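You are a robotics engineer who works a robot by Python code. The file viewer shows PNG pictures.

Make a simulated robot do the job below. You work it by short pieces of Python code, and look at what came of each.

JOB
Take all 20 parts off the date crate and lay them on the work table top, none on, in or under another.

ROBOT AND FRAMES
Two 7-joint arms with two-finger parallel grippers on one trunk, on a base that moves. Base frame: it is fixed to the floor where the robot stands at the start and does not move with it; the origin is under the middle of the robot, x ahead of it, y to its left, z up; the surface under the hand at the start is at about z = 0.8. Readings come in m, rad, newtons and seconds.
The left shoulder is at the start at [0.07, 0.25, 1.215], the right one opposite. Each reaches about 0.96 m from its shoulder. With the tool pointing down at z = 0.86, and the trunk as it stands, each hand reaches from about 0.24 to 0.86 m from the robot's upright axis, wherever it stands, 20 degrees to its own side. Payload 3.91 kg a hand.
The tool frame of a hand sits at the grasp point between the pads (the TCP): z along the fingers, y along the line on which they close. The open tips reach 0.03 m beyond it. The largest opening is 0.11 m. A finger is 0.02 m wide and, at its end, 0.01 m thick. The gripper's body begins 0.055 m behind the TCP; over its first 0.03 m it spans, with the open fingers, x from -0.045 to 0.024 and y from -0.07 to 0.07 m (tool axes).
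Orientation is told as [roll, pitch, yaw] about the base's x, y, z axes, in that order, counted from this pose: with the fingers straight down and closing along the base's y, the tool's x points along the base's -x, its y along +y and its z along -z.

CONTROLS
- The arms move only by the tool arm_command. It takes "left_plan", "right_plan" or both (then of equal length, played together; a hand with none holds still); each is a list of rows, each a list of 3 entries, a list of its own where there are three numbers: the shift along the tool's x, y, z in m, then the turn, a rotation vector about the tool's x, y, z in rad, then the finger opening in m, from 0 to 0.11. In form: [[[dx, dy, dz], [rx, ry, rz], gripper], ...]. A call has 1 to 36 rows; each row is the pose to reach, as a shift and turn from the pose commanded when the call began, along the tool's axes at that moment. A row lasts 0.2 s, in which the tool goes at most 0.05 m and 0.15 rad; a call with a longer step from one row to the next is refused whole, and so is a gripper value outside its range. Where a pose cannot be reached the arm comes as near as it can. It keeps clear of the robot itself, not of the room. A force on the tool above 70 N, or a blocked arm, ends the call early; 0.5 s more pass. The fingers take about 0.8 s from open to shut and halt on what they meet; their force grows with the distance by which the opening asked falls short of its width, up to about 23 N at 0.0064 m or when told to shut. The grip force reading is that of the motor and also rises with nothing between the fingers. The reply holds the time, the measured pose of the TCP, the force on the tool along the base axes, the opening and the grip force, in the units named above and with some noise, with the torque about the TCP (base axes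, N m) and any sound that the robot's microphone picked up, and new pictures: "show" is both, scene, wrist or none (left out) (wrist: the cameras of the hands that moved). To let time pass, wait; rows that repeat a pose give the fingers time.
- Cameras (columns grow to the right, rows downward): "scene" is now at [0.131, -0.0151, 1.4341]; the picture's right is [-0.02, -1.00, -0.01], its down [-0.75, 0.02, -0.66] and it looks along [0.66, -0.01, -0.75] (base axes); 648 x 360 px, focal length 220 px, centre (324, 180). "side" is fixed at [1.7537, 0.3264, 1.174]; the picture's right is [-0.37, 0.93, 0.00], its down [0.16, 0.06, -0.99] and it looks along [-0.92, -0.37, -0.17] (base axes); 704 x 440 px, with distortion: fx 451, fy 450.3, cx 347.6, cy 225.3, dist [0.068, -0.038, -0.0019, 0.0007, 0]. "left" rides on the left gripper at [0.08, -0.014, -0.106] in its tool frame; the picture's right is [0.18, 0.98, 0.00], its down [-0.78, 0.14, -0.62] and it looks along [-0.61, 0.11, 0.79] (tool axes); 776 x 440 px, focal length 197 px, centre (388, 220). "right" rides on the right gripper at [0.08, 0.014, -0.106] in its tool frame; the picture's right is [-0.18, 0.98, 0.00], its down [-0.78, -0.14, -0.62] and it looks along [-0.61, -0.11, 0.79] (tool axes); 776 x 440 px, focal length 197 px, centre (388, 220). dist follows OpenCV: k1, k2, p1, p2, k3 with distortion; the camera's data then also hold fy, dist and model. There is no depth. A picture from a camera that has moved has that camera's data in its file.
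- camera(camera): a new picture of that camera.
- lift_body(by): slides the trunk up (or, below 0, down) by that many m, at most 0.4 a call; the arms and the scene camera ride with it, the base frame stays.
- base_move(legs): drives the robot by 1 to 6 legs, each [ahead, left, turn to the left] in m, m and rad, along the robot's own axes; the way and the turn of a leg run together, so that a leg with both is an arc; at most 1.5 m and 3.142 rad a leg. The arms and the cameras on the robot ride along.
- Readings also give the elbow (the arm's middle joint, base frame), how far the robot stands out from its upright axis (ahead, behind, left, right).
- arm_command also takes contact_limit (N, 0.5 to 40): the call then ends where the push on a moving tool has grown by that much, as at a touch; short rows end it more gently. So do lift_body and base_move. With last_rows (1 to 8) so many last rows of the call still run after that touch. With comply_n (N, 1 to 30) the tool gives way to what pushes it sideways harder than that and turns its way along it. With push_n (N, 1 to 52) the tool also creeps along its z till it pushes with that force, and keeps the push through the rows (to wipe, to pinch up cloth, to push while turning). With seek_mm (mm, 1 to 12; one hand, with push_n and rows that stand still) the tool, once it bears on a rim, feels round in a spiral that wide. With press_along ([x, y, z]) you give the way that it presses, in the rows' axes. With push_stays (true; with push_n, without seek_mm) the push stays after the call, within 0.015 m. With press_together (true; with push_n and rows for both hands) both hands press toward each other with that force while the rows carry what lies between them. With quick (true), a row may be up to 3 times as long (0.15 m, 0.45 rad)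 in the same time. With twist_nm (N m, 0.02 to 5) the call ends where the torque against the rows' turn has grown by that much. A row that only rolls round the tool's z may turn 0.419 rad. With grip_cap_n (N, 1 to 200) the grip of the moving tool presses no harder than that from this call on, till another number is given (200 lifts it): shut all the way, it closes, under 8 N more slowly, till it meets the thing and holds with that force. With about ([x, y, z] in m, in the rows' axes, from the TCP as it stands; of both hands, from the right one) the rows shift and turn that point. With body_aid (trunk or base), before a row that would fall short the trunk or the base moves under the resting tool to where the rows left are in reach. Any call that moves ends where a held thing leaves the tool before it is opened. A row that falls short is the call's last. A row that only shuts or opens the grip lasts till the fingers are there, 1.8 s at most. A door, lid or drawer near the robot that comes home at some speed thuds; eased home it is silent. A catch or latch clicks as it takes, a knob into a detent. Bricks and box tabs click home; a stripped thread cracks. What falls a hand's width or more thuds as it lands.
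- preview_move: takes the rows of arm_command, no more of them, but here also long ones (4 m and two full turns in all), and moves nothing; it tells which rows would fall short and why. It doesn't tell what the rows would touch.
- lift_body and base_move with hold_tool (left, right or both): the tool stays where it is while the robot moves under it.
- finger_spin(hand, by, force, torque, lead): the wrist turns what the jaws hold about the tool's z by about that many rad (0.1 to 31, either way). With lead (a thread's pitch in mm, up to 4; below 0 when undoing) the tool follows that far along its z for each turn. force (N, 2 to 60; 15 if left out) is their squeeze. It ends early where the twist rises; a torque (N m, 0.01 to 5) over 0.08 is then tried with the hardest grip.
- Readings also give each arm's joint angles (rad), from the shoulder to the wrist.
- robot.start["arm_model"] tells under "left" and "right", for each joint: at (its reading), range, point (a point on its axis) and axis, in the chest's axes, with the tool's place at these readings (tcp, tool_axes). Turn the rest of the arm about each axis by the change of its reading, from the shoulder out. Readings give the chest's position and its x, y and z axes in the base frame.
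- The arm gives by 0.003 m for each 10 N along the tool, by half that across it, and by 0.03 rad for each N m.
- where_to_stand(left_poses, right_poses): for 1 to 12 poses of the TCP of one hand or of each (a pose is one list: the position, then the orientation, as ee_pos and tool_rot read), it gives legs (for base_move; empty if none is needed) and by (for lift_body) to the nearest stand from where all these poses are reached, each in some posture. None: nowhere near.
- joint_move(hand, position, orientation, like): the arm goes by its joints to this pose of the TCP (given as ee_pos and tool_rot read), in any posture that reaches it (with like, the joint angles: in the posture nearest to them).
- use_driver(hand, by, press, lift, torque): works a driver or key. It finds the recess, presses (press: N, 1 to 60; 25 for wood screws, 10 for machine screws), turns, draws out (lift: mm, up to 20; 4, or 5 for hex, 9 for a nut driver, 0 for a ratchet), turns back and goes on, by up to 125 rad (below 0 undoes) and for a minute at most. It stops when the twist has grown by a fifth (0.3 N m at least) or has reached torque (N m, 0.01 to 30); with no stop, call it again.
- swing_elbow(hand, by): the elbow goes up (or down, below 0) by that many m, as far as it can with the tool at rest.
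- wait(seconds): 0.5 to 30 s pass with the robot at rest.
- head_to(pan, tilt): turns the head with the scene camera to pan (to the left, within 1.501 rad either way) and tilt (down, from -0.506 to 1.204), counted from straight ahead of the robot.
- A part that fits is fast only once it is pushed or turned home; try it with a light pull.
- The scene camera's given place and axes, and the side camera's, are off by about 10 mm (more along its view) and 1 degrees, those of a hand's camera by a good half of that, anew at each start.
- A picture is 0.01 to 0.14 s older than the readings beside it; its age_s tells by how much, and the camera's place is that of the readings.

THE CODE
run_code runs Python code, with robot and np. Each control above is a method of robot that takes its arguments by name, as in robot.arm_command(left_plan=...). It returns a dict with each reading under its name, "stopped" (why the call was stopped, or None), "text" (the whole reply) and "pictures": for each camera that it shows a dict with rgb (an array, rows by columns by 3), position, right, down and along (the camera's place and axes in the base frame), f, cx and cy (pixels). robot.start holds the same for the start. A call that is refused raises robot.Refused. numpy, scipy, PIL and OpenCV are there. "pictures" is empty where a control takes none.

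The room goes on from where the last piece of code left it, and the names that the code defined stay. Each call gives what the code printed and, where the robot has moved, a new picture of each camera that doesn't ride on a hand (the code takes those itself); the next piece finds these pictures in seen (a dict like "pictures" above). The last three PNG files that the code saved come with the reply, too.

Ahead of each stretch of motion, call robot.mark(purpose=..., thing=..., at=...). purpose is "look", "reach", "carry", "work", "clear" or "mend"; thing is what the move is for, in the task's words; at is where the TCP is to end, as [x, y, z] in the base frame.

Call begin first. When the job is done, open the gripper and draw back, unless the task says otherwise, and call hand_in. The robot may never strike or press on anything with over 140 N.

Request:
begin()

```text
The code runs in /workdir/runs/start0.
time_s: 0.0
left_ee_pos: [0.6258, 0.2232, 1.1389]
left_tool_rot: [0.0, -0.002, 0.0]
left_ft_force: [-0.1, 0.0, 0.0]
left_torque: [-0.04, 0.02, 0.01]
left_grip_width: 0.11
left_grasp_force: 0.0
left_joint angles: [1.609, 0.71, -1.349, 1.569, -1.532, 1.813, -2.274]
left_elbow: [0.3827, 0.4951, 1.2328]
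right_ee_pos: [0.5767, -0.2805, 1.1232]
right_tool_rot: [0.0, -0.002, 0.0]
right_ft_force: [0.2, 0.1, 0.4]
right_torque: [0.02, 0.0, 0.01]
right_grip_width: 0.1101
right_grasp_force: 0.1
right_joint angles: [1.337, 0.782, -0.988, 1.756, -1.672, 2.018, -2.239]
right_elbow: [0.3588, -0.5198, 1.1567]
trunk travel left (down, up): [-0.65, 0.29]
robot x, y, heading: [0.0008, 0.0013, -0.0]
stands out: [0.682, 0.291, 0.565, 0.617]
chest position: [-0.006, -0.0127, 1.2159]
chest axes: [[1.0, 0.0, 0.0049], [0.0, 1.0, 0.0093], [-0.0049, -0.0093, 0.9999]]
head pan, tilt: [-0.019, 0.852]
at 0 s; pictures: scene, side
```

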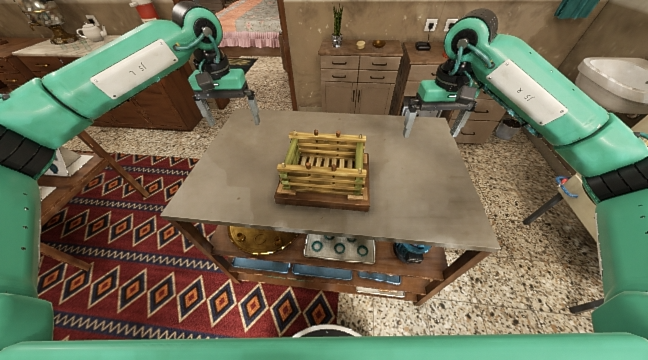

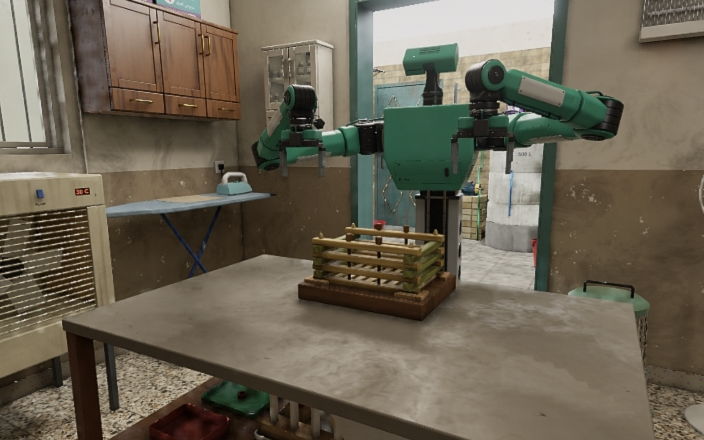

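```python
from PIL import Image
import cv2
print(robot.start.keys())
P={}
for c in ['scene','side','left','right']:
    r=robot.camera(camera=c)
    P[c]=r['pictures'][c]
    print(c,{k:v for k,v in P[c].items() if k!='rgb'})
def crop(p,x0,y0,x1,y1,s,name):
    im=Image.fromarray(p['rgb']).crop((x0,y0,x1,y1)).resize((int((x1-x0)*s),int((y1-y0)*s)),Image.LANCZOS)
    im.save(name)
crop(P['scene'],260,115,390,220,8,'a.png')
crop(P['side'],285,205,470,330,6,'b.png')
Image.fromarray(np.vstack([P['left']['rgb'],P['right']['rgb']])).save('c.png')
print(robot.start['arm_model'])
```

```text
dict_keys(['stopped', 'text', 'time_s', 'left_ee_pos', 'left_tool_rot', 'left_ft_force', 'left_torque', 'left_grip_width', 'left_grasp_force', 'left_joint angles', 'left_elbow', 'right_ee_pos', 'right_tool_rot', 'right_ft_force', 'right_torque', 'right_grip_width', 'right_grasp_force', 'right_joint angles', 'right_elbow', 'trunk travel left (down, up)', 'robot x, y, heading', 'stands out', 'chest position', 'chest axes', 'head pan, tilt', 'pictures', 'arm_model'])
scene {'position': array([ 0.131 , -0.0151,  1.4341]), 'right': array([-0.0191, -0.9998, -0.0094]), 'down': array([-0.7486,  0.0206, -0.6627]), 'along': array([ 0.6627, -0.0056, -0.7488]), 'f': 219.6, 'cx': 324.0, 'cy': 180.0, 'age_s': 0.023}
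side {'position': array([1.7537, 0.3264, 1.174 ]), 'right': array([-0.3707,  0.9288,  0.    ]), 'down': array([ 0.1558,  0.0622, -0.9858]), 'along': array([-0.9156, -0.3655, -0.1677]), 'f': 451.0, 'cx': 347.6, 'cy': 225.3, 'fy': 450.3, 'dist': array([ 0.068 , -0.038 , -0.0019,  0.0007,  0.    ]), 'model': 'radial', 'age_s': 0.041}
left {'position': array([0.547 , 0.2099, 1.2443]), 'right': array([-1.788e-01,  9.839e-01,  6.000e-04]), 'down': array([0.7749, 0.1404, 0.6163]), 'along': array([ 0.6063,  0.1107, -0.7875]), 'f': 196.9, 'cx': 388.0, 'cy': 220.0, 'age_s': 0.023}
right {'position': array([ 0.4978, -0.2671,  1.2288]), 'right': array([0.1778, 0.9841, 0.0015]), 'down': array([ 0.7752, -0.1411,  0.6159]), 'along': array([ 0.6063, -0.1083, -0.7879]), 'f': 196.9, 'cx': 388.0, 'cy': 220.0, 'age_s': 0.022}
{'left': {'at': [1.60972, 0.7107, -1.34949, 1.56853, -1.53292, 1.81357, -2.27434], 'range': [[-1.15192, 2.96706], [-0.40143, 2.56563], [-2.56563, 2.56563], [0.03491, 2.51327], [-2.86234, 2.86234], [-2.00713, 2.00713], [-3.00197, 3.00197]], 'point': [[0.0759, 0.1857, -0.0031], [0.0759, 0.2613, -0.0038], [0.1668, 0.3396, -0.0015], [0.3915, 0.5076, 0.009], [0.4812, 0.4336, 0.0388], [0.6398, 0.2485, 0.1012], [0.6394, 0.2476, 0.0462]], 'axis': [[0.0, -1.0, 0.0093], [-0.034, 0.0093, 0.9994], [-0.7574, -0.6527, -0.0197], [0.1763, -0.1754, -0.9686], [-0.6304, 0.7356, -0.248], [0.7621, 0.6472, -0.0175], [0.0082, 0.0173, 0.9998]], 'slides': [False, False, False, False, False, False, False], 'tcp': [0.6383, 0.2452, -0.0888], 'tool_axes': [[-1.0, -0.0005, 0.0083], [-0.0006, 0.9999, -0.0173], [-0.0082, -0.0173, -0.9998]]}, 'right': {'at': [1.33657, 0.78261, -0.98733, 1.7565, -1.67133, 2.01673, -2.23961], 'range': [[-1.15192, 2.96706], [-0.40143, 2.56563], [-2.56563, 2.56563], [0.03491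, 2.51327], [-2.86234, 2.86234], [-2.00713, 2.00713], [-3.00197, 3.00197]], 'point': [[0.076, -0.1631, 0.0001], [0.076, -0.2387, 0.0008], [0.1586, -0.3235, -0.0185], [0.3656, -0.5094, -0.0559], [0.4484, -0.4364, -0.0087], [0.59, -0.2563, 0.0954], [0.5895, -0.2573, 0.0404]], 'axis': [[0.0, -1.0, 0.0093], [-0.2368, -0.0091, -0.9715], [0.6889, -0.7066, -0.1613], [-0.1798, -0.3822, 0.9064], [0.5628, 0.7157, 0.4135], [-0.7847, 0.6199, -0.005], [-0.0083, -0.0185, -0.9998]], 'slides': [False, False, False, False, False, False, False], 'tcp': [0.5884, -0.2598, -0.0946], 'tool_axes': [[-1.0, -0.0001, 0.0083], [-0.0002, 0.9998, -0.0185], [-0.0083, -0.0185, -0.9998]]}}
at 0 s; pictures: a.png, b.png, c.png
```

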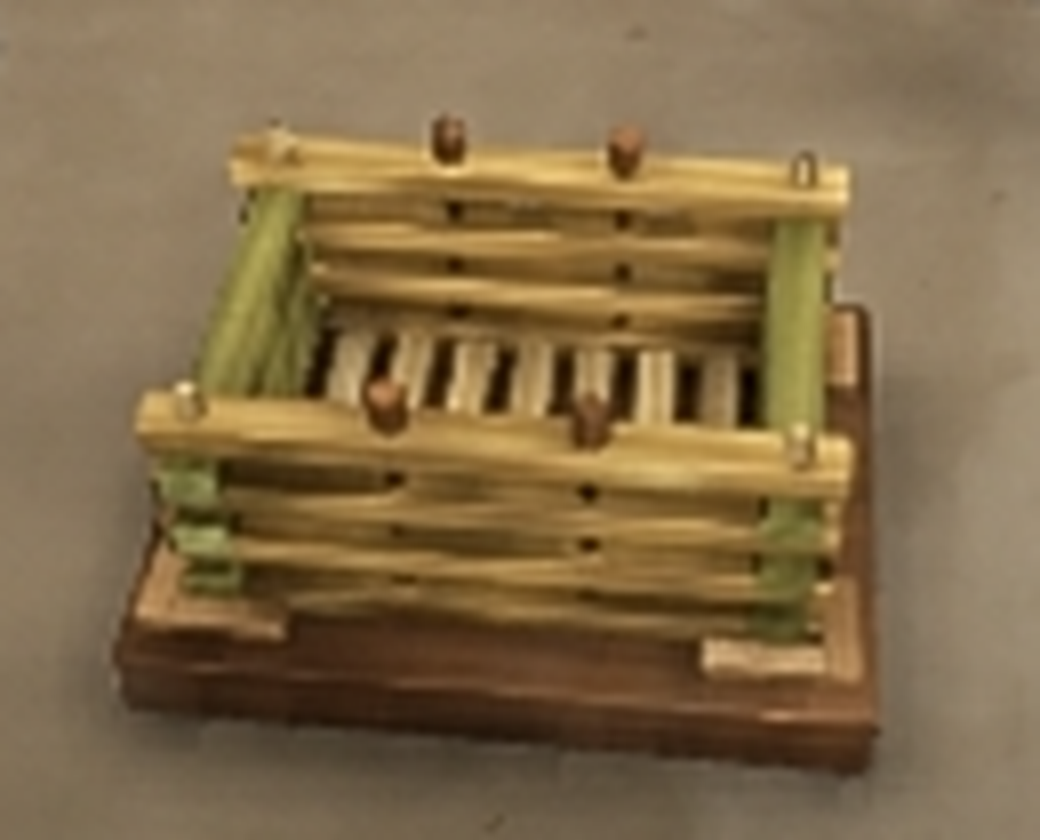

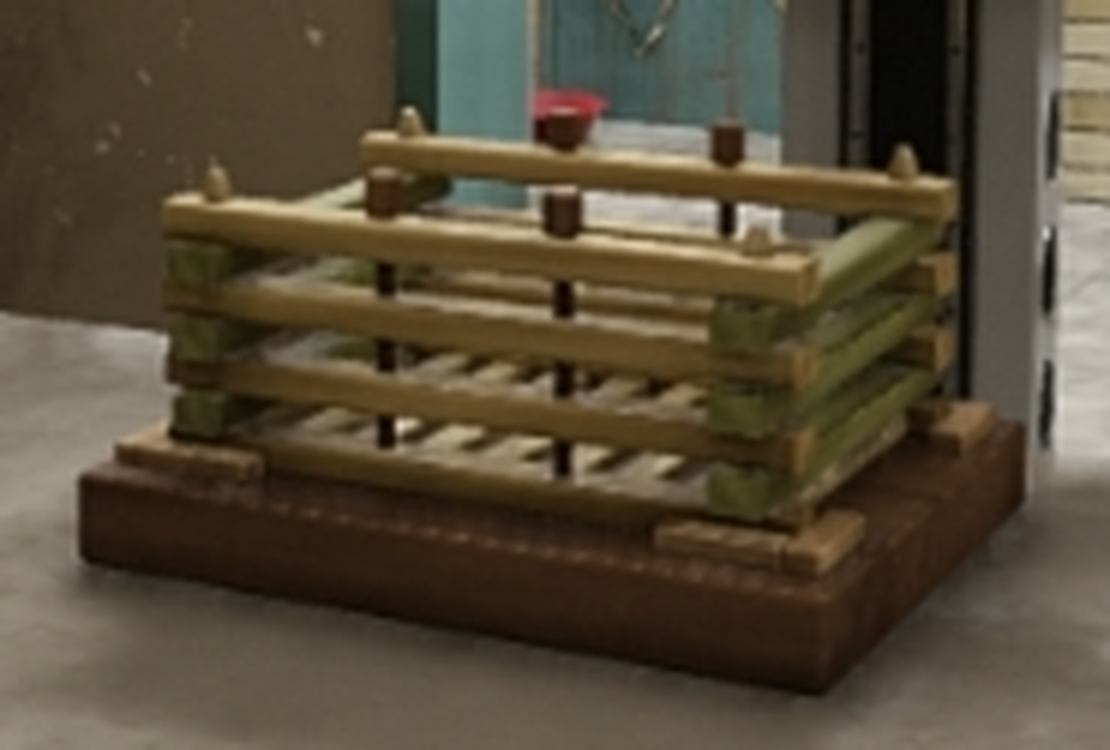

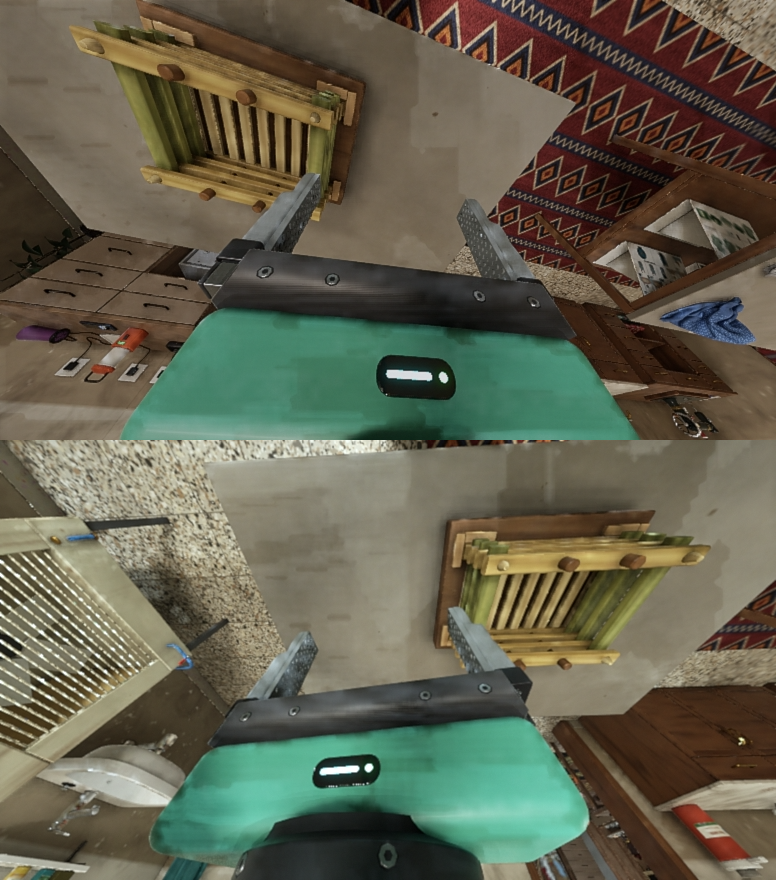

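```python
crop(P['left'],55,0,380,235,4,'a.png')
crop(P['right'],420,55,725,245,4,'b.png')
```

```text
at 0 s; pictures: a.png, b.png
```

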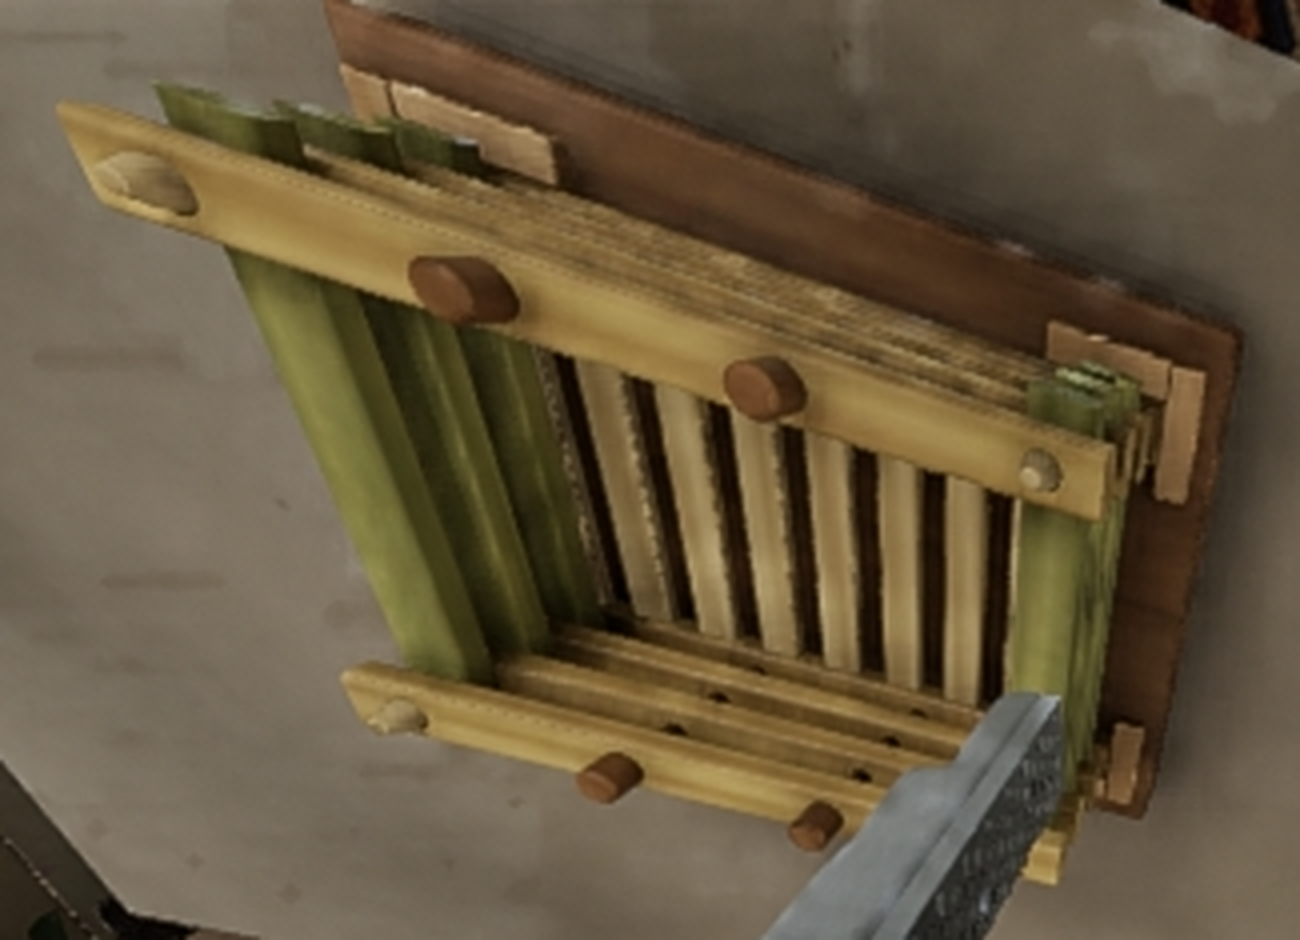

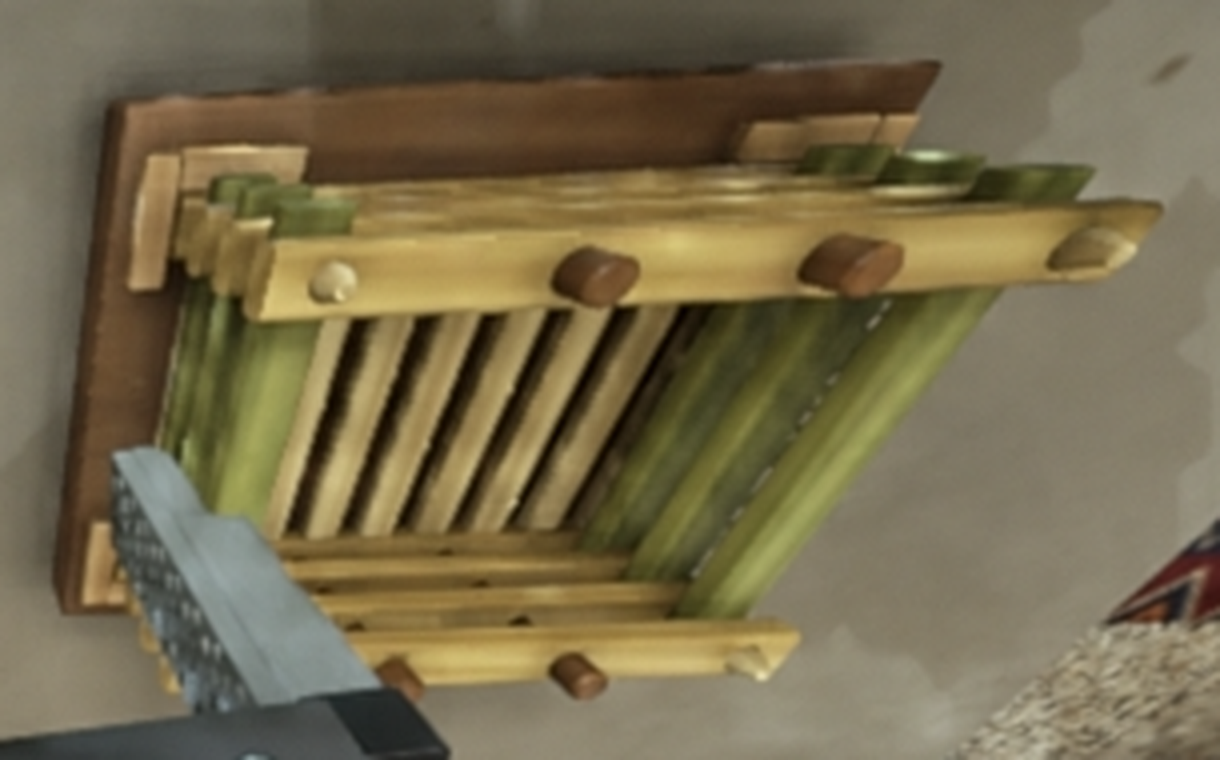

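```python
from scipy.spatial.transform import Rotation as Rot
from scipy.optimize import least_squares
def camR(p): 
    R=np.array([p['right'],p['down'],p['along']]).T
    u,s,vt=np.linalg.svd(R); return u@vt
def proj(p,X,d=None):
    R=camR(p); c=np.array(p['position'],float)
    if d is not None:
        c=c+R@d[:3]; R=R@Rot.from_rotvec(d[3:]).as_matrix()
    Y=(np.atleast_2d(X)-c)@R
    x=Y[:,0]/Y[:,2]; y=Y[:,1]/Y[:,2]
    if 'dist' in p:
        k1,k2,p1,p2,k3=p['dist']; r2=x*x+y*y; k=1+k1*r2+k2*r2**2+k3*r2**3
        x,y=x*k+2*p1*x*y+p2*(r2+2*x*x), y*k+p1*(r2+2*y*y)+2*p2*x*y
    return np.c_[p['cx']+p['f']*x,p['cy']+p.get('fy',p['f'])*y]
def ray(p,uv,d=None):
    R=camR(p); c=np.array(p['position'],float)
    if d is not None:
        c=c+R@d[:3]; R=R@Rot.from_rotvec(d[3:]).as_matrix()
    x=(uv[0]-p['cx'])/p['f']; y=(uv[1]-p['cy'])/p.get('fy',p['f'])
    if 'dist' in p:
        x,y=cv2.undistortPoints(np.array([[[x,y]]],float),np.eye(3),np.array(p['dist']))[0,0]
    v=R@np.array([x,y,1.]); return c,v/np.linalg.norm(v)
def onz(p,uv,z,d=None):
    c,v=ray(p,uv,d); return c+v*(z-c[2])/v[2]
def tri(rays):
    A=np.zeros((3,3)); b=np.zeros(3)
    for c,v in rays:
        M=np.eye(3)-np.outer(v,v); A+=M; b+=M@c
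    return np.linalg.solve(A,b)
np.set_printoptions(precision=4,suppress=True,linewidth=150)
raw={'scene':((260,115,8),dict(FL=(278,132),FR=(805,158),NL=(185,388),NR=(800,432),fl=(448,127),fr=(625,138),nl=(385,392),nr=(591,408))),
'side':((285,205,6),dict(FR=(217,165),FL=(760,225),NR=(410,108),NL=(904,146),fr=(383,172),fl=(562,190),nr=(565,113),nl=(728,124))),
'left':((55,0,4),dict(NR=(112,178),NL=(1033,476),FR=(381,724),nr=(440,285),nl=(752,390),fr=(600,780),fl=(811,828))),
'right':((420,55,4),dict(NR=(340,287),NL=(1122,254),FL=(760,673),nr=(610,278),nl=(870,266),fl=(588,680)))}
obs=[]
for c,((x0,y0,s),dd) in raw.items():
    for k,(u,v) in dd.items(): obs.append((c,k,(x0+u/s,y0+v/s)))
for k in ['NL','NR','FL','FR','nl','nr','fl','fr']:
    X=tri([ray(P[c],uv) for c,kk,uv in obs if kk==k])
    print(k,X,[ (c,np.round(proj(P[c],X)[0]-uv,1)) for c,kk,uv in obs if kk==k])
for uv in [(161,216),(500,249),(233,111),(446,119)]: print(onz(P['scene'],uv,0.8))
crop(P['scene'],180,60,280,140,8,'a.png')
crop(P['scene'],390,70,490,150,8,'b.png')
crop(P['side'],260,110,540,190,5,'c.png')
```

```text
NL [0.6185 0.1133 0.962 ] [('scene', array([-2.4,  0.4])), ('side', array([-0.6,  3.3])), ('left', array([-8.7, -1.1])), ('right', array([9. , 0.4]))]
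NR [ 0.5863 -0.1254  0.9615] [('scene', array([-0.5,  1. ])), ('side', array([-1.1,  2.1])), ('left', array([-11.9,  -4. ])), ('right', array([5.4, 1.5]))]
FL [0.7811 0.0845 0.9626] [('scene', array([-0.9,  0.2])), ('side', array([-3.6,  1.4])), ('right', array([5.1, 0.2]))]
FR [ 0.7553 -0.1439  0.9633] [('scene', array([-1.9,  0. ])), ('side', array([-0.4,  2. ])), ('left', array([-8.4, -0.2]))]
nl [0.6079 0.0333 0.9658] [('scene', array([-1.6,  1. ])), ('side', array([-0.9,  2.9])), ('left', array([-8.7, -1.7])), ('right', array([7.3, 1.4]))]
nr [ 0.5966 -0.0459  0.9657] [('scene', array([-1.1,  1.1])), ('side', array([-1.1,  2.2])), ('left', array([-9.1, -1.9])), ('right', array([5.6, 1.1]))]
fl [0.7762 0.0118 0.9643] [('scene', array([-1.8,  0.9])), ('side', array([-0.8,  3.7])), ('left', array([-7.5, -0.3])), ('right', array([4.6, 2.7]))]
fr [ 0.7657 -0.0652  0.9675] [('scene', array([-2. ,  0.2])), ('side', array([-0.2,  2.2])), ('left', array([-7.6,  0.5]))]
[0.5442 0.5365 0.8   ]
[ 0.402  -0.5413  0.8   ]
[1.2013 0.4601 0.8   ]
[ 1.0878 -0.6456  0.8   ]
at 0 s; pictures: a.png, b.png, c.png
```

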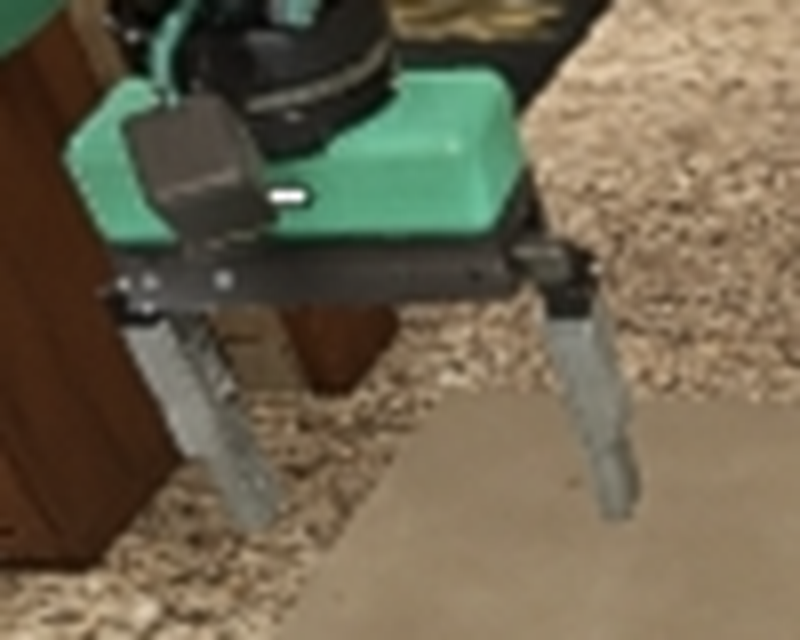

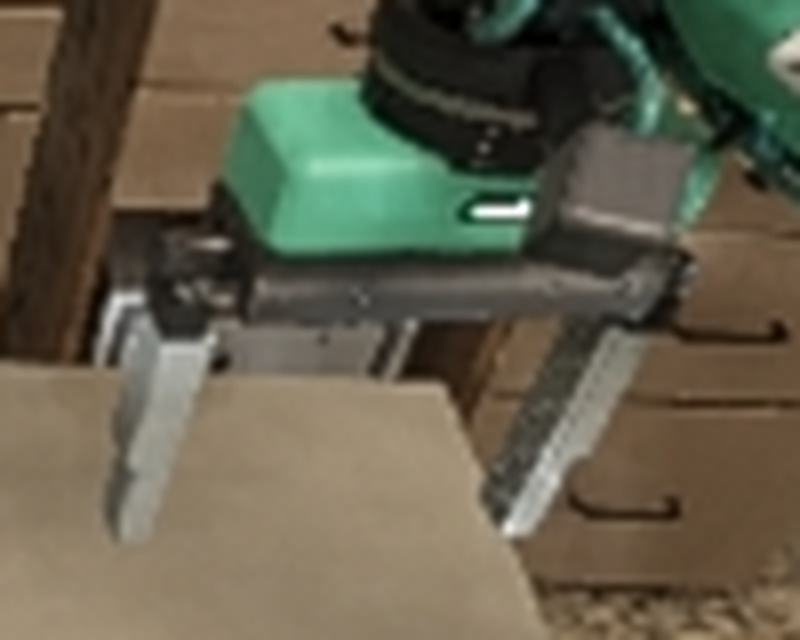

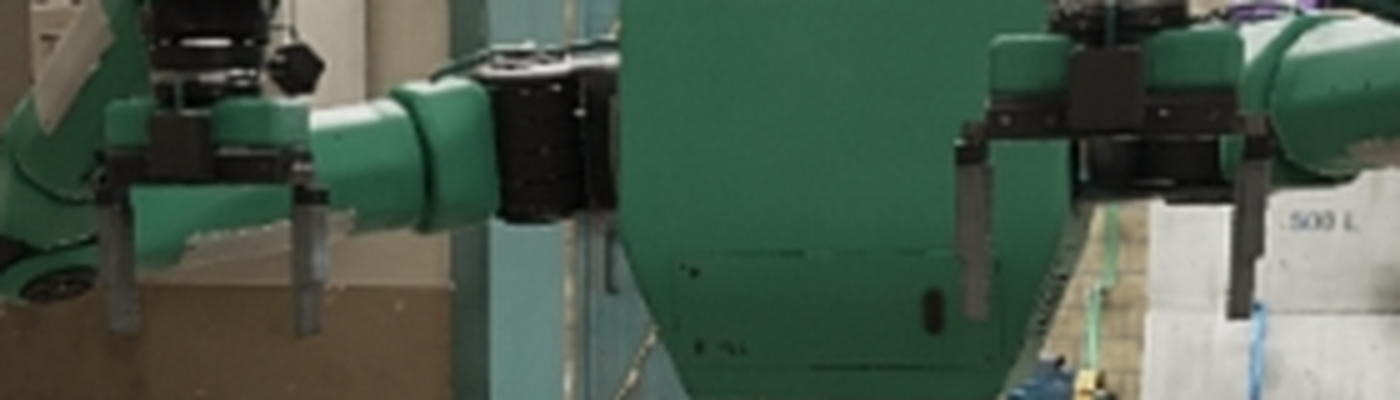

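```python
R0=np.diag([-1.,1,-1])
def toolR(rpy): return Rot.from_euler('xyz',rpy).as_matrix()@R0
st=robot.start
from PIL import ImageDraw
def cropm(p,x0,y0,x1,y1,s,pts=(),col=(255,0,0),d=None):
    im=Image.fromarray(p['rgb']).crop((x0,y0,x1,y1)).resize((int((x1-x0)*s),int((y1-y0)*s)),Image.BICUBIC)
    dr=ImageDraw.Draw(im)
    if len(pts):
        for u,v in proj(p,np.array(pts),d):
            u=(u-x0)*s; v=(v-y0)*s
            dr.ellipse((u-2,v-2,u+2,v+2),fill=col)
    return im
def hcat(ims):
    W=sum(i.width for i in ims); H=max(i.height for i in ims); o=Image.new('RGB',(W,H)); x=0
    for i in ims: o.paste(i,(x,0)); x+=i.width
    return o
def vcat(ims):
    W=max(i.width for i in ims); H=sum(i.height for i in ims); o=Image.new('RGB',(W,H)); y=0
    for i in ims: o.paste(i,(0,y)); y+=i.height
    return o
def tips(h,r,w=0.11):
    R=toolR(r[h+'_tool_rot']); p=np.array(r[h+'_ee_pos'])
    return [p+R@np.array([x,s*(w/2+t),0.03]) for s in(-1,1) for x in (0.01,-0.01) for t in (0,0.01)]
hcat([cropm(P['left'],270,160,340,260,8,tips('left',st)),cropm(P['left'],445,185,515,285,8,tips('left',st))]).save('a.png')
hcat([cropm(P['right'],260,180,330,280,8,tips('right',st)),cropm(P['right'],435,155,505,255,8,tips('right',st))]).save('b.png')
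T=tips('left',st)+tips('right',st)
vcat([cropm(P['scene'],190,85,490,150,4.6,T),cropm(P['side'],260,130,540,190,5,T)]).save('c.png')
```

```text
at 0 s; pictures: a.png, b.png, c.png
```

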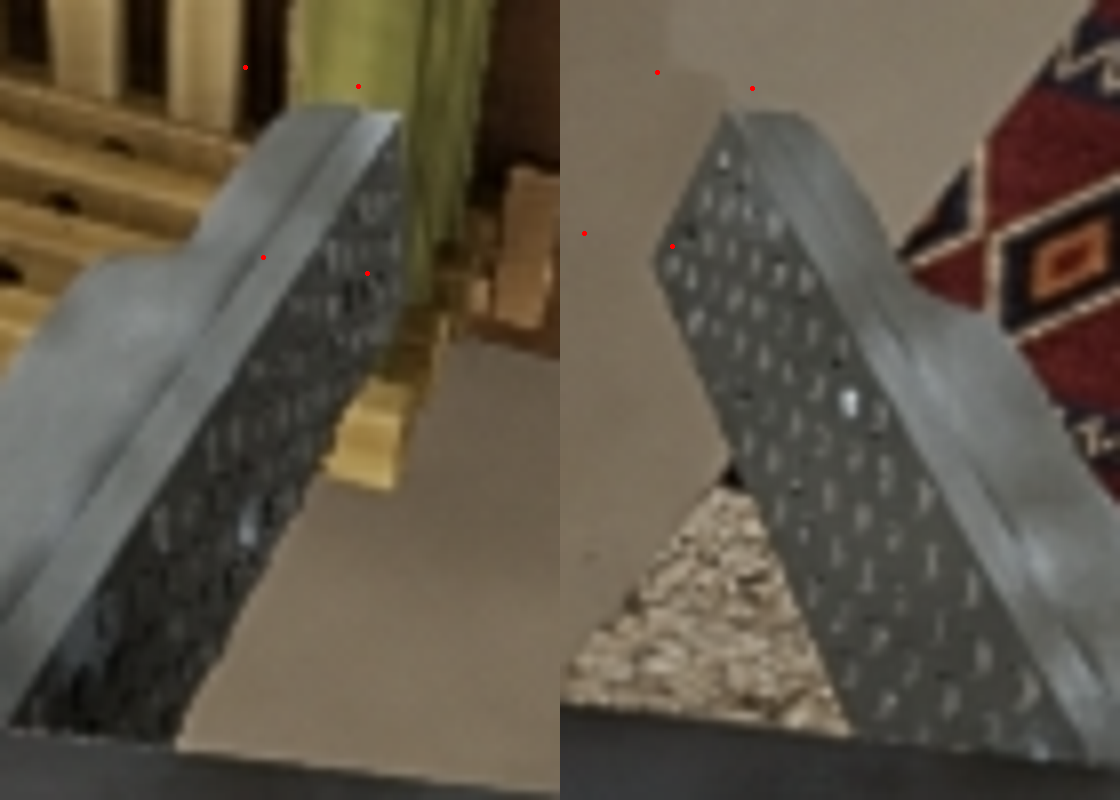

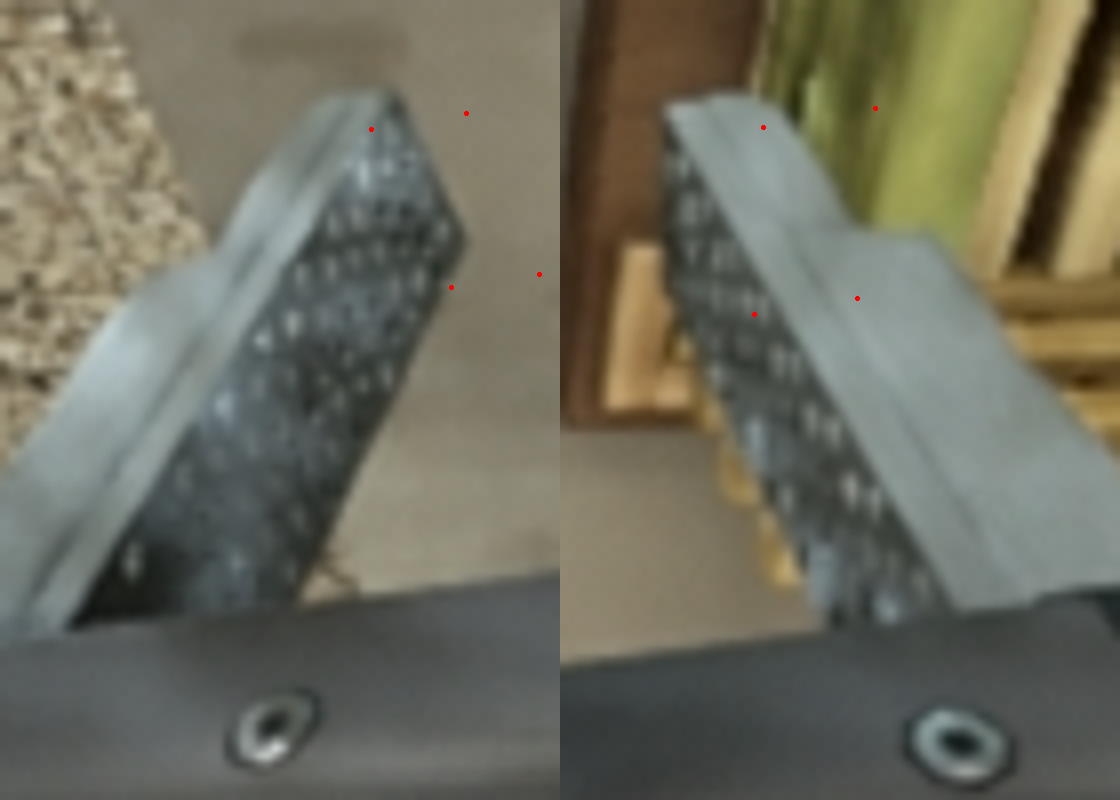

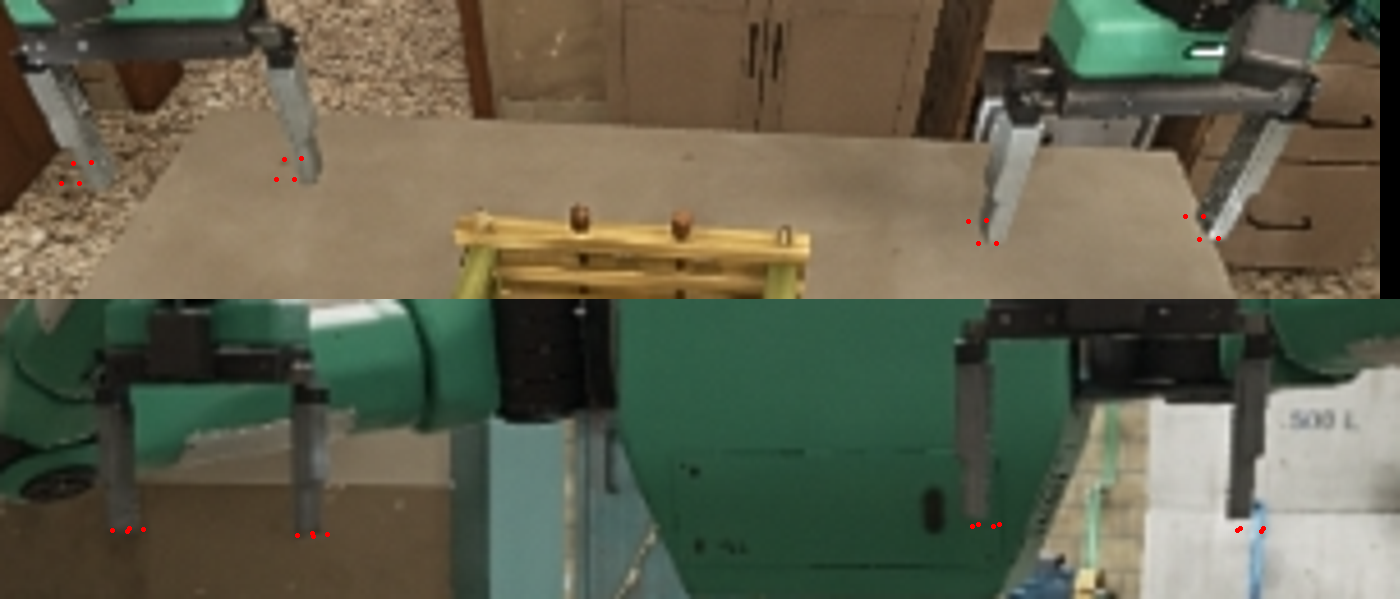

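```python
def tp(h,r,v): return np.array(r[h+'_ee_pos'])+toolR(r[h+'_tool_rot'])@np.array(v)
known=[]
def K(c,X,o,uv): known.append((c,X,(o[0]+uv[0]/o[2],o[1]+uv[1]/o[2])))
K('left',tp('left',st,[.01,-.055,.03]),(270,160,8),(402,114));K('left',tp('left',st,[-.01,-.055,.03]),(270,160,8),(402,300))
K('left',tp('left',st,[.01,.055,.03]),(445,185,8),(167,112));K('left',tp('left',st,[-.01,.055,.03]),(445,185,8),(95,262))
K('right',tp('right',st,[.01,-.055,.03]),(260,180,8),(393,88));K('right',tp('right',st,[-.01,-.055,.03]),(260,180,8),(468,238))
K('right',tp('right',st,[.01,.055,.03]),(435,155,8),(107,104));K('right',tp('right',st,[-.01,.055,.03]),(435,155,8),(107,285))
o=(190,85,4.6)
K('scene',tp('left',st,[.01,.06,.03]),o,(102,190));K('scene',tp('left',st,[.01,-.06,.03]),o,(309,184))
K('scene',tp('right',st,[.01,.06,.03]),o,(997,243));K('scene',tp('right',st,[.01,-.06,.03]),o,(1212,238))
o=(260,130,5)
K('side',tp('right',st,[0,-.06,.03]),o,(124,232));K('side',tp('right',st,[0,.06,.03]),o,(308,236))
K('side',tp('left',st,[0,-.06,.03]),o,(977,220));K('side',tp('left',st,[0,.06,.03]),o,(1240,218))
cams=['scene','side','left','right']
def model(q):
    cx,cy,th,a,b,bp,z1,z2=q
    u=np.array([np.cos(th),np.sin(th),0]); v=np.array([-np.sin(th),np.cos(th),0]); C=np.array([cx,cy,0]); Z=np.array([0,0,1.])
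    M={}
    for n,sa in(('N',-1),('F',1)):
        for m,sb in(('L',1),('R',-1)):
            M[n+m]=C+sa*a*u+sb*b*v+z1*Z; M[(n+m).lower()]=C+sa*a*u+sb*bp*v+z2*Z
    return M
def res(x):
    D={c:x[6*i:6*i+6] for i,c in enumerate(cams)}; M=model(x[24:]); r=[]
    for c,k,uv in obs: r+=list((proj(P[c],M[k],D[c])[0]-uv)/0.6)
    for c,X,uv in known: r+=list((proj(P[c],X,D[c])[0]-uv)/0.6)
    for c in cams:
        s=(0.008,0.015) if c in('scene','side') else (0.004,0.009)
        r+=list(D[c][:3]/s[0])+list(D[c][3:]/s[1])
    return np.array(r)
sol=least_squares(res,np.r_[np.zeros(24),0.685,-0.017,-0.12,0.085,0.117,0.04,0.962,0.966])
D={c:sol.x[6*i:6*i+6] for i,c in enumerate(cams)}
print(D,sol.x[24:],sol.cost); print(np.round(sol.fun*0.6,1))
cov=np.linalg.inv(sol.jac.T@sol.jac); print(np.sqrt(np.diag(cov))[24:])
M=model(sol.x[24:]); print(M)
```

```text
{'scene': array([-0.0022, -0.0001, -0.0141, -0.0034, -0.0108,  0.0025]), 'side': array([ 0.003 ,  0.0028, -0.0065, -0.    , -0.0011,  0.0092]), 'left': array([-0.0011, -0.0045,  0.0039, -0.0071, -0.0245, -0.0063]), 'right': array([ 0.0058,  0.0023, -0.0027, -0.006 ,  0.0141, -0.0016])} [ 0.6852 -0.0128 -0.1308  0.0843  0.1205  0.0403  0.9646  0.9686] 30.592708712445415
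[-0.6 -0.5  0.4  0.  -0.  -0.1  0.6 -0.2 -0.1  0.5  0.2  0.3  0.1  0.2  0.4  0.  -0.2  0.5 -0.1 -0.7 -0.3  0.1  0.1  0.5  0.1  0.4  0.5  0.3 -0.3
 -0.1  0.1  0.3 -0.2 -0.5 -0.3 -0.2  0.1 -0.5  0.4  0.8  0.  -0.3 -0.2  0.3 -0.3  0.9  0.9 -0.1 -0.6 -0.3  0.6 -0.7 -0.2  0.1  0.4  0.3 -0.3  0.6
 -0.3 -0.1  0.9  0.2  0.2 -0.9 -0.7  0.6 -0.  -0.6  0.2  0.6  0.  -0.2 -0.5  0.3 -0.4 -0.2 -0.  -0.  -0.6  0.1  0.1 -0.   0.2 -0.3  0.1 -0.5 -0.
 -0.5 -0.1  0.2 -0.2 -0.  -1.1 -0.1 -0.4  0.1  0.2  0.2 -0.5 -0.  -0.   0.4 -0.2 -0.7  0.6 -0.5 -1.6 -0.4  0.9  0.3 -0.4 -0.4  0.9 -0.1]
[0.0009 0.0005 0.0026 0.0003 0.0004 0.0003 0.001  0.0009]
{'NL': array([0.6174, 0.1177, 0.9646]), 'nl': array([0.6069, 0.0381, 0.9686]), 'NR': array([ 0.5859, -0.1213,  0.9646]), 'nr': array([ 0.5964, -0.0417,  0.9686]), 'FL': array([0.7844, 0.0957, 0.9646]), 'fl': array([0.774 , 0.0162, 0.9686]), 'FR': array([ 0.753 , -0.1433,  0.9646]), 'fr': array([ 0.7635, -0.0637,  0.9686])}
at 0 s; pictures: none, as the robot has not moved
```

```python
cx,cy,th=sol.x[24:27]
U=np.array([np.cos(th),np.sin(th),0]); V=np.array([-np.sin(th),np.cos(th),0]); Z=np.array([0,0,1.]); C=np.array([cx,cy,0])
def W(u,v,z): return C+u*U+v*V+z*Z
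def L(X): return np.array([(X-C)@U,(X-C)@V,X[2]])
OO={c:raw[c][0] for c in raw}
def px(c,uv): o=OO[c]; return (o[0]+uv[0]/o[2],o[1]+uv[1]/o[2])
def T3(**kw): return L(tri([ray(P[c],px(c,uv),D[c]) for c,uv in kw.items()]))
print('base NL',T3(side=(1025,425),scene=(112,657),left=(1243,335),right=(940,62)))
print('base NR',T3(scene=(880,725),left=(325,5),right=(110,102)))
print('base FL',T3(side=(825,595),left=(1145,817)))
print('base FR',T3(side=(80,473),scene=(868,307),right=(60,612)))
print('base NL bottom',T3(side=(1025,500),scene=(125,708)))
def onplane(c,uv,n,X0):
    o,v=ray(P[c],px(c,uv),D[c]); return L(o+v*((X0-o)@n)/(v@n))
for uv in [(80,473),(80,560),(825,595),(825,692)]: print(uv,onplane('side',uv,U,W(0.125,0,0)))
for uv in [(165,200),(165,235),(165,283),(165,308),(167,360),(167,383),(805,262),(805,305),(797,352),(797,388),(797,437),(797,472)]: print(uv,onplane('side',uv,U,W(0.0843+0.011,0,0)))
for uv in [(562,190),(562,238),(545,215),(582,215),(556,300),(572,300),(562,478)]: print('pin',uv,onplane('side',uv,U,W(0.0843,0,0)))
print('rail top corners',T3(left=(58,103),right=(272,240),scene=(850,440)), T3(left=(1108,445),right=(1160,203)),T3(left=(1103,518),right=(1110,283)))
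for uv in [(161,216),(500,249),(233,111),(446,119)]: print(L(onz(P['scene'],uv,0.8,D['scene'])))
print('table far-right',L(tri([ray(P['scene'],(446,119),D['scene']),ray(P['side'],(62,321),D['side'])])))
print('table near-right',L(tri([ray(P['scene'],(500,248),D['scene']),ray(P['side'],(265,254),D['side']),ray(P['right'],(205,23),D['right'])])))
print('table near-left',L(tri([ray(P['scene'],(161,215),D['scene']),ray(P['side'],(634,303),D['side']),ray(P['left'],(574,101),D['left'])])))
# average several side pictures to cut the grain
def avg(c,n=8):
    ps=[robot.camera(camera=c)['pictures'][c] for i in range(n)]
    p=dict(ps[-1]); p['rgb']=np.mean([q['rgb'] for q in ps],0).round().astype(np.uint8); return p
S=avg('side')
cropm(S,295,215,385,310,12).save('a.png'); cropm(S,380,215,465,325,12).save('b.png')
```

```text
base NL [-0.1271  0.164   0.838 ]
base NR [-0.1258 -0.1673  0.8357]
base FL [0.1275 0.1635 0.8392]
base FR [ 0.1284 -0.1627  0.8392]
base NL bottom [-0.128   0.164   0.8029]
(80, 473) [ 0.125  -0.1647  0.8371]
(80, 560) [ 0.125  -0.166   0.7989]
(825, 595) [0.125  0.1631 0.8381]
(825, 692) [0.125  0.1637 0.8015]
(165, 200) [ 0.0953 -0.1388  0.9512]
(165, 235) [ 0.0953 -0.1392  0.9362]
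(165, 283) [ 0.0953 -0.1398  0.9155]
(165, 308) [ 0.0953 -0.14    0.9046]
(167, 360) [ 0.0953 -0.1396  0.8821]
(167, 383) [ 0.0953 -0.1399  0.872 ]
(805, 262) [0.0953 0.1426 0.9532]
(805, 305) [0.0953 0.1429 0.937 ]
(797, 352) [0.0953 0.1401 0.9188]
(797, 388) [0.0953 0.1404 0.9051]
(797, 437) [0.0953 0.1407 0.8864]
(797, 472) [0.0953 0.1409 0.8729]
pin (562, 190) [0.0843 0.0391 0.9691]
pin (562, 238) [0.0843 0.0391 0.95  ]
pin (545, 215) [0.0843 0.0318 0.9585]
pin (582, 215) [0.0843 0.0477 0.96  ]
pin (556, 300) [0.0843 0.0366 0.9249]
pin (572, 300) [0.0843 0.0435 0.9257]
pin (562, 478) [0.0843 0.0393 0.8529]
rail top corners [-0.0928 -0.139   0.9578] [-0.0959  0.1397  0.9507] [-0.0734  0.1414  0.9536]
[-0.2191  0.5492  0.8   ]
[-0.2191 -0.5557  0.8   ]
[0.4533 0.5601 0.8   ]
[ 0.4745 -0.5637  0.8   ]
table far-right [ 0.4776 -0.564   0.7944]
table near-right [-0.2149 -0.5527  0.8   ]
table near-left [-0.2154  0.5539  0.7981]
at 0 s; pictures: a.png, b.png
```

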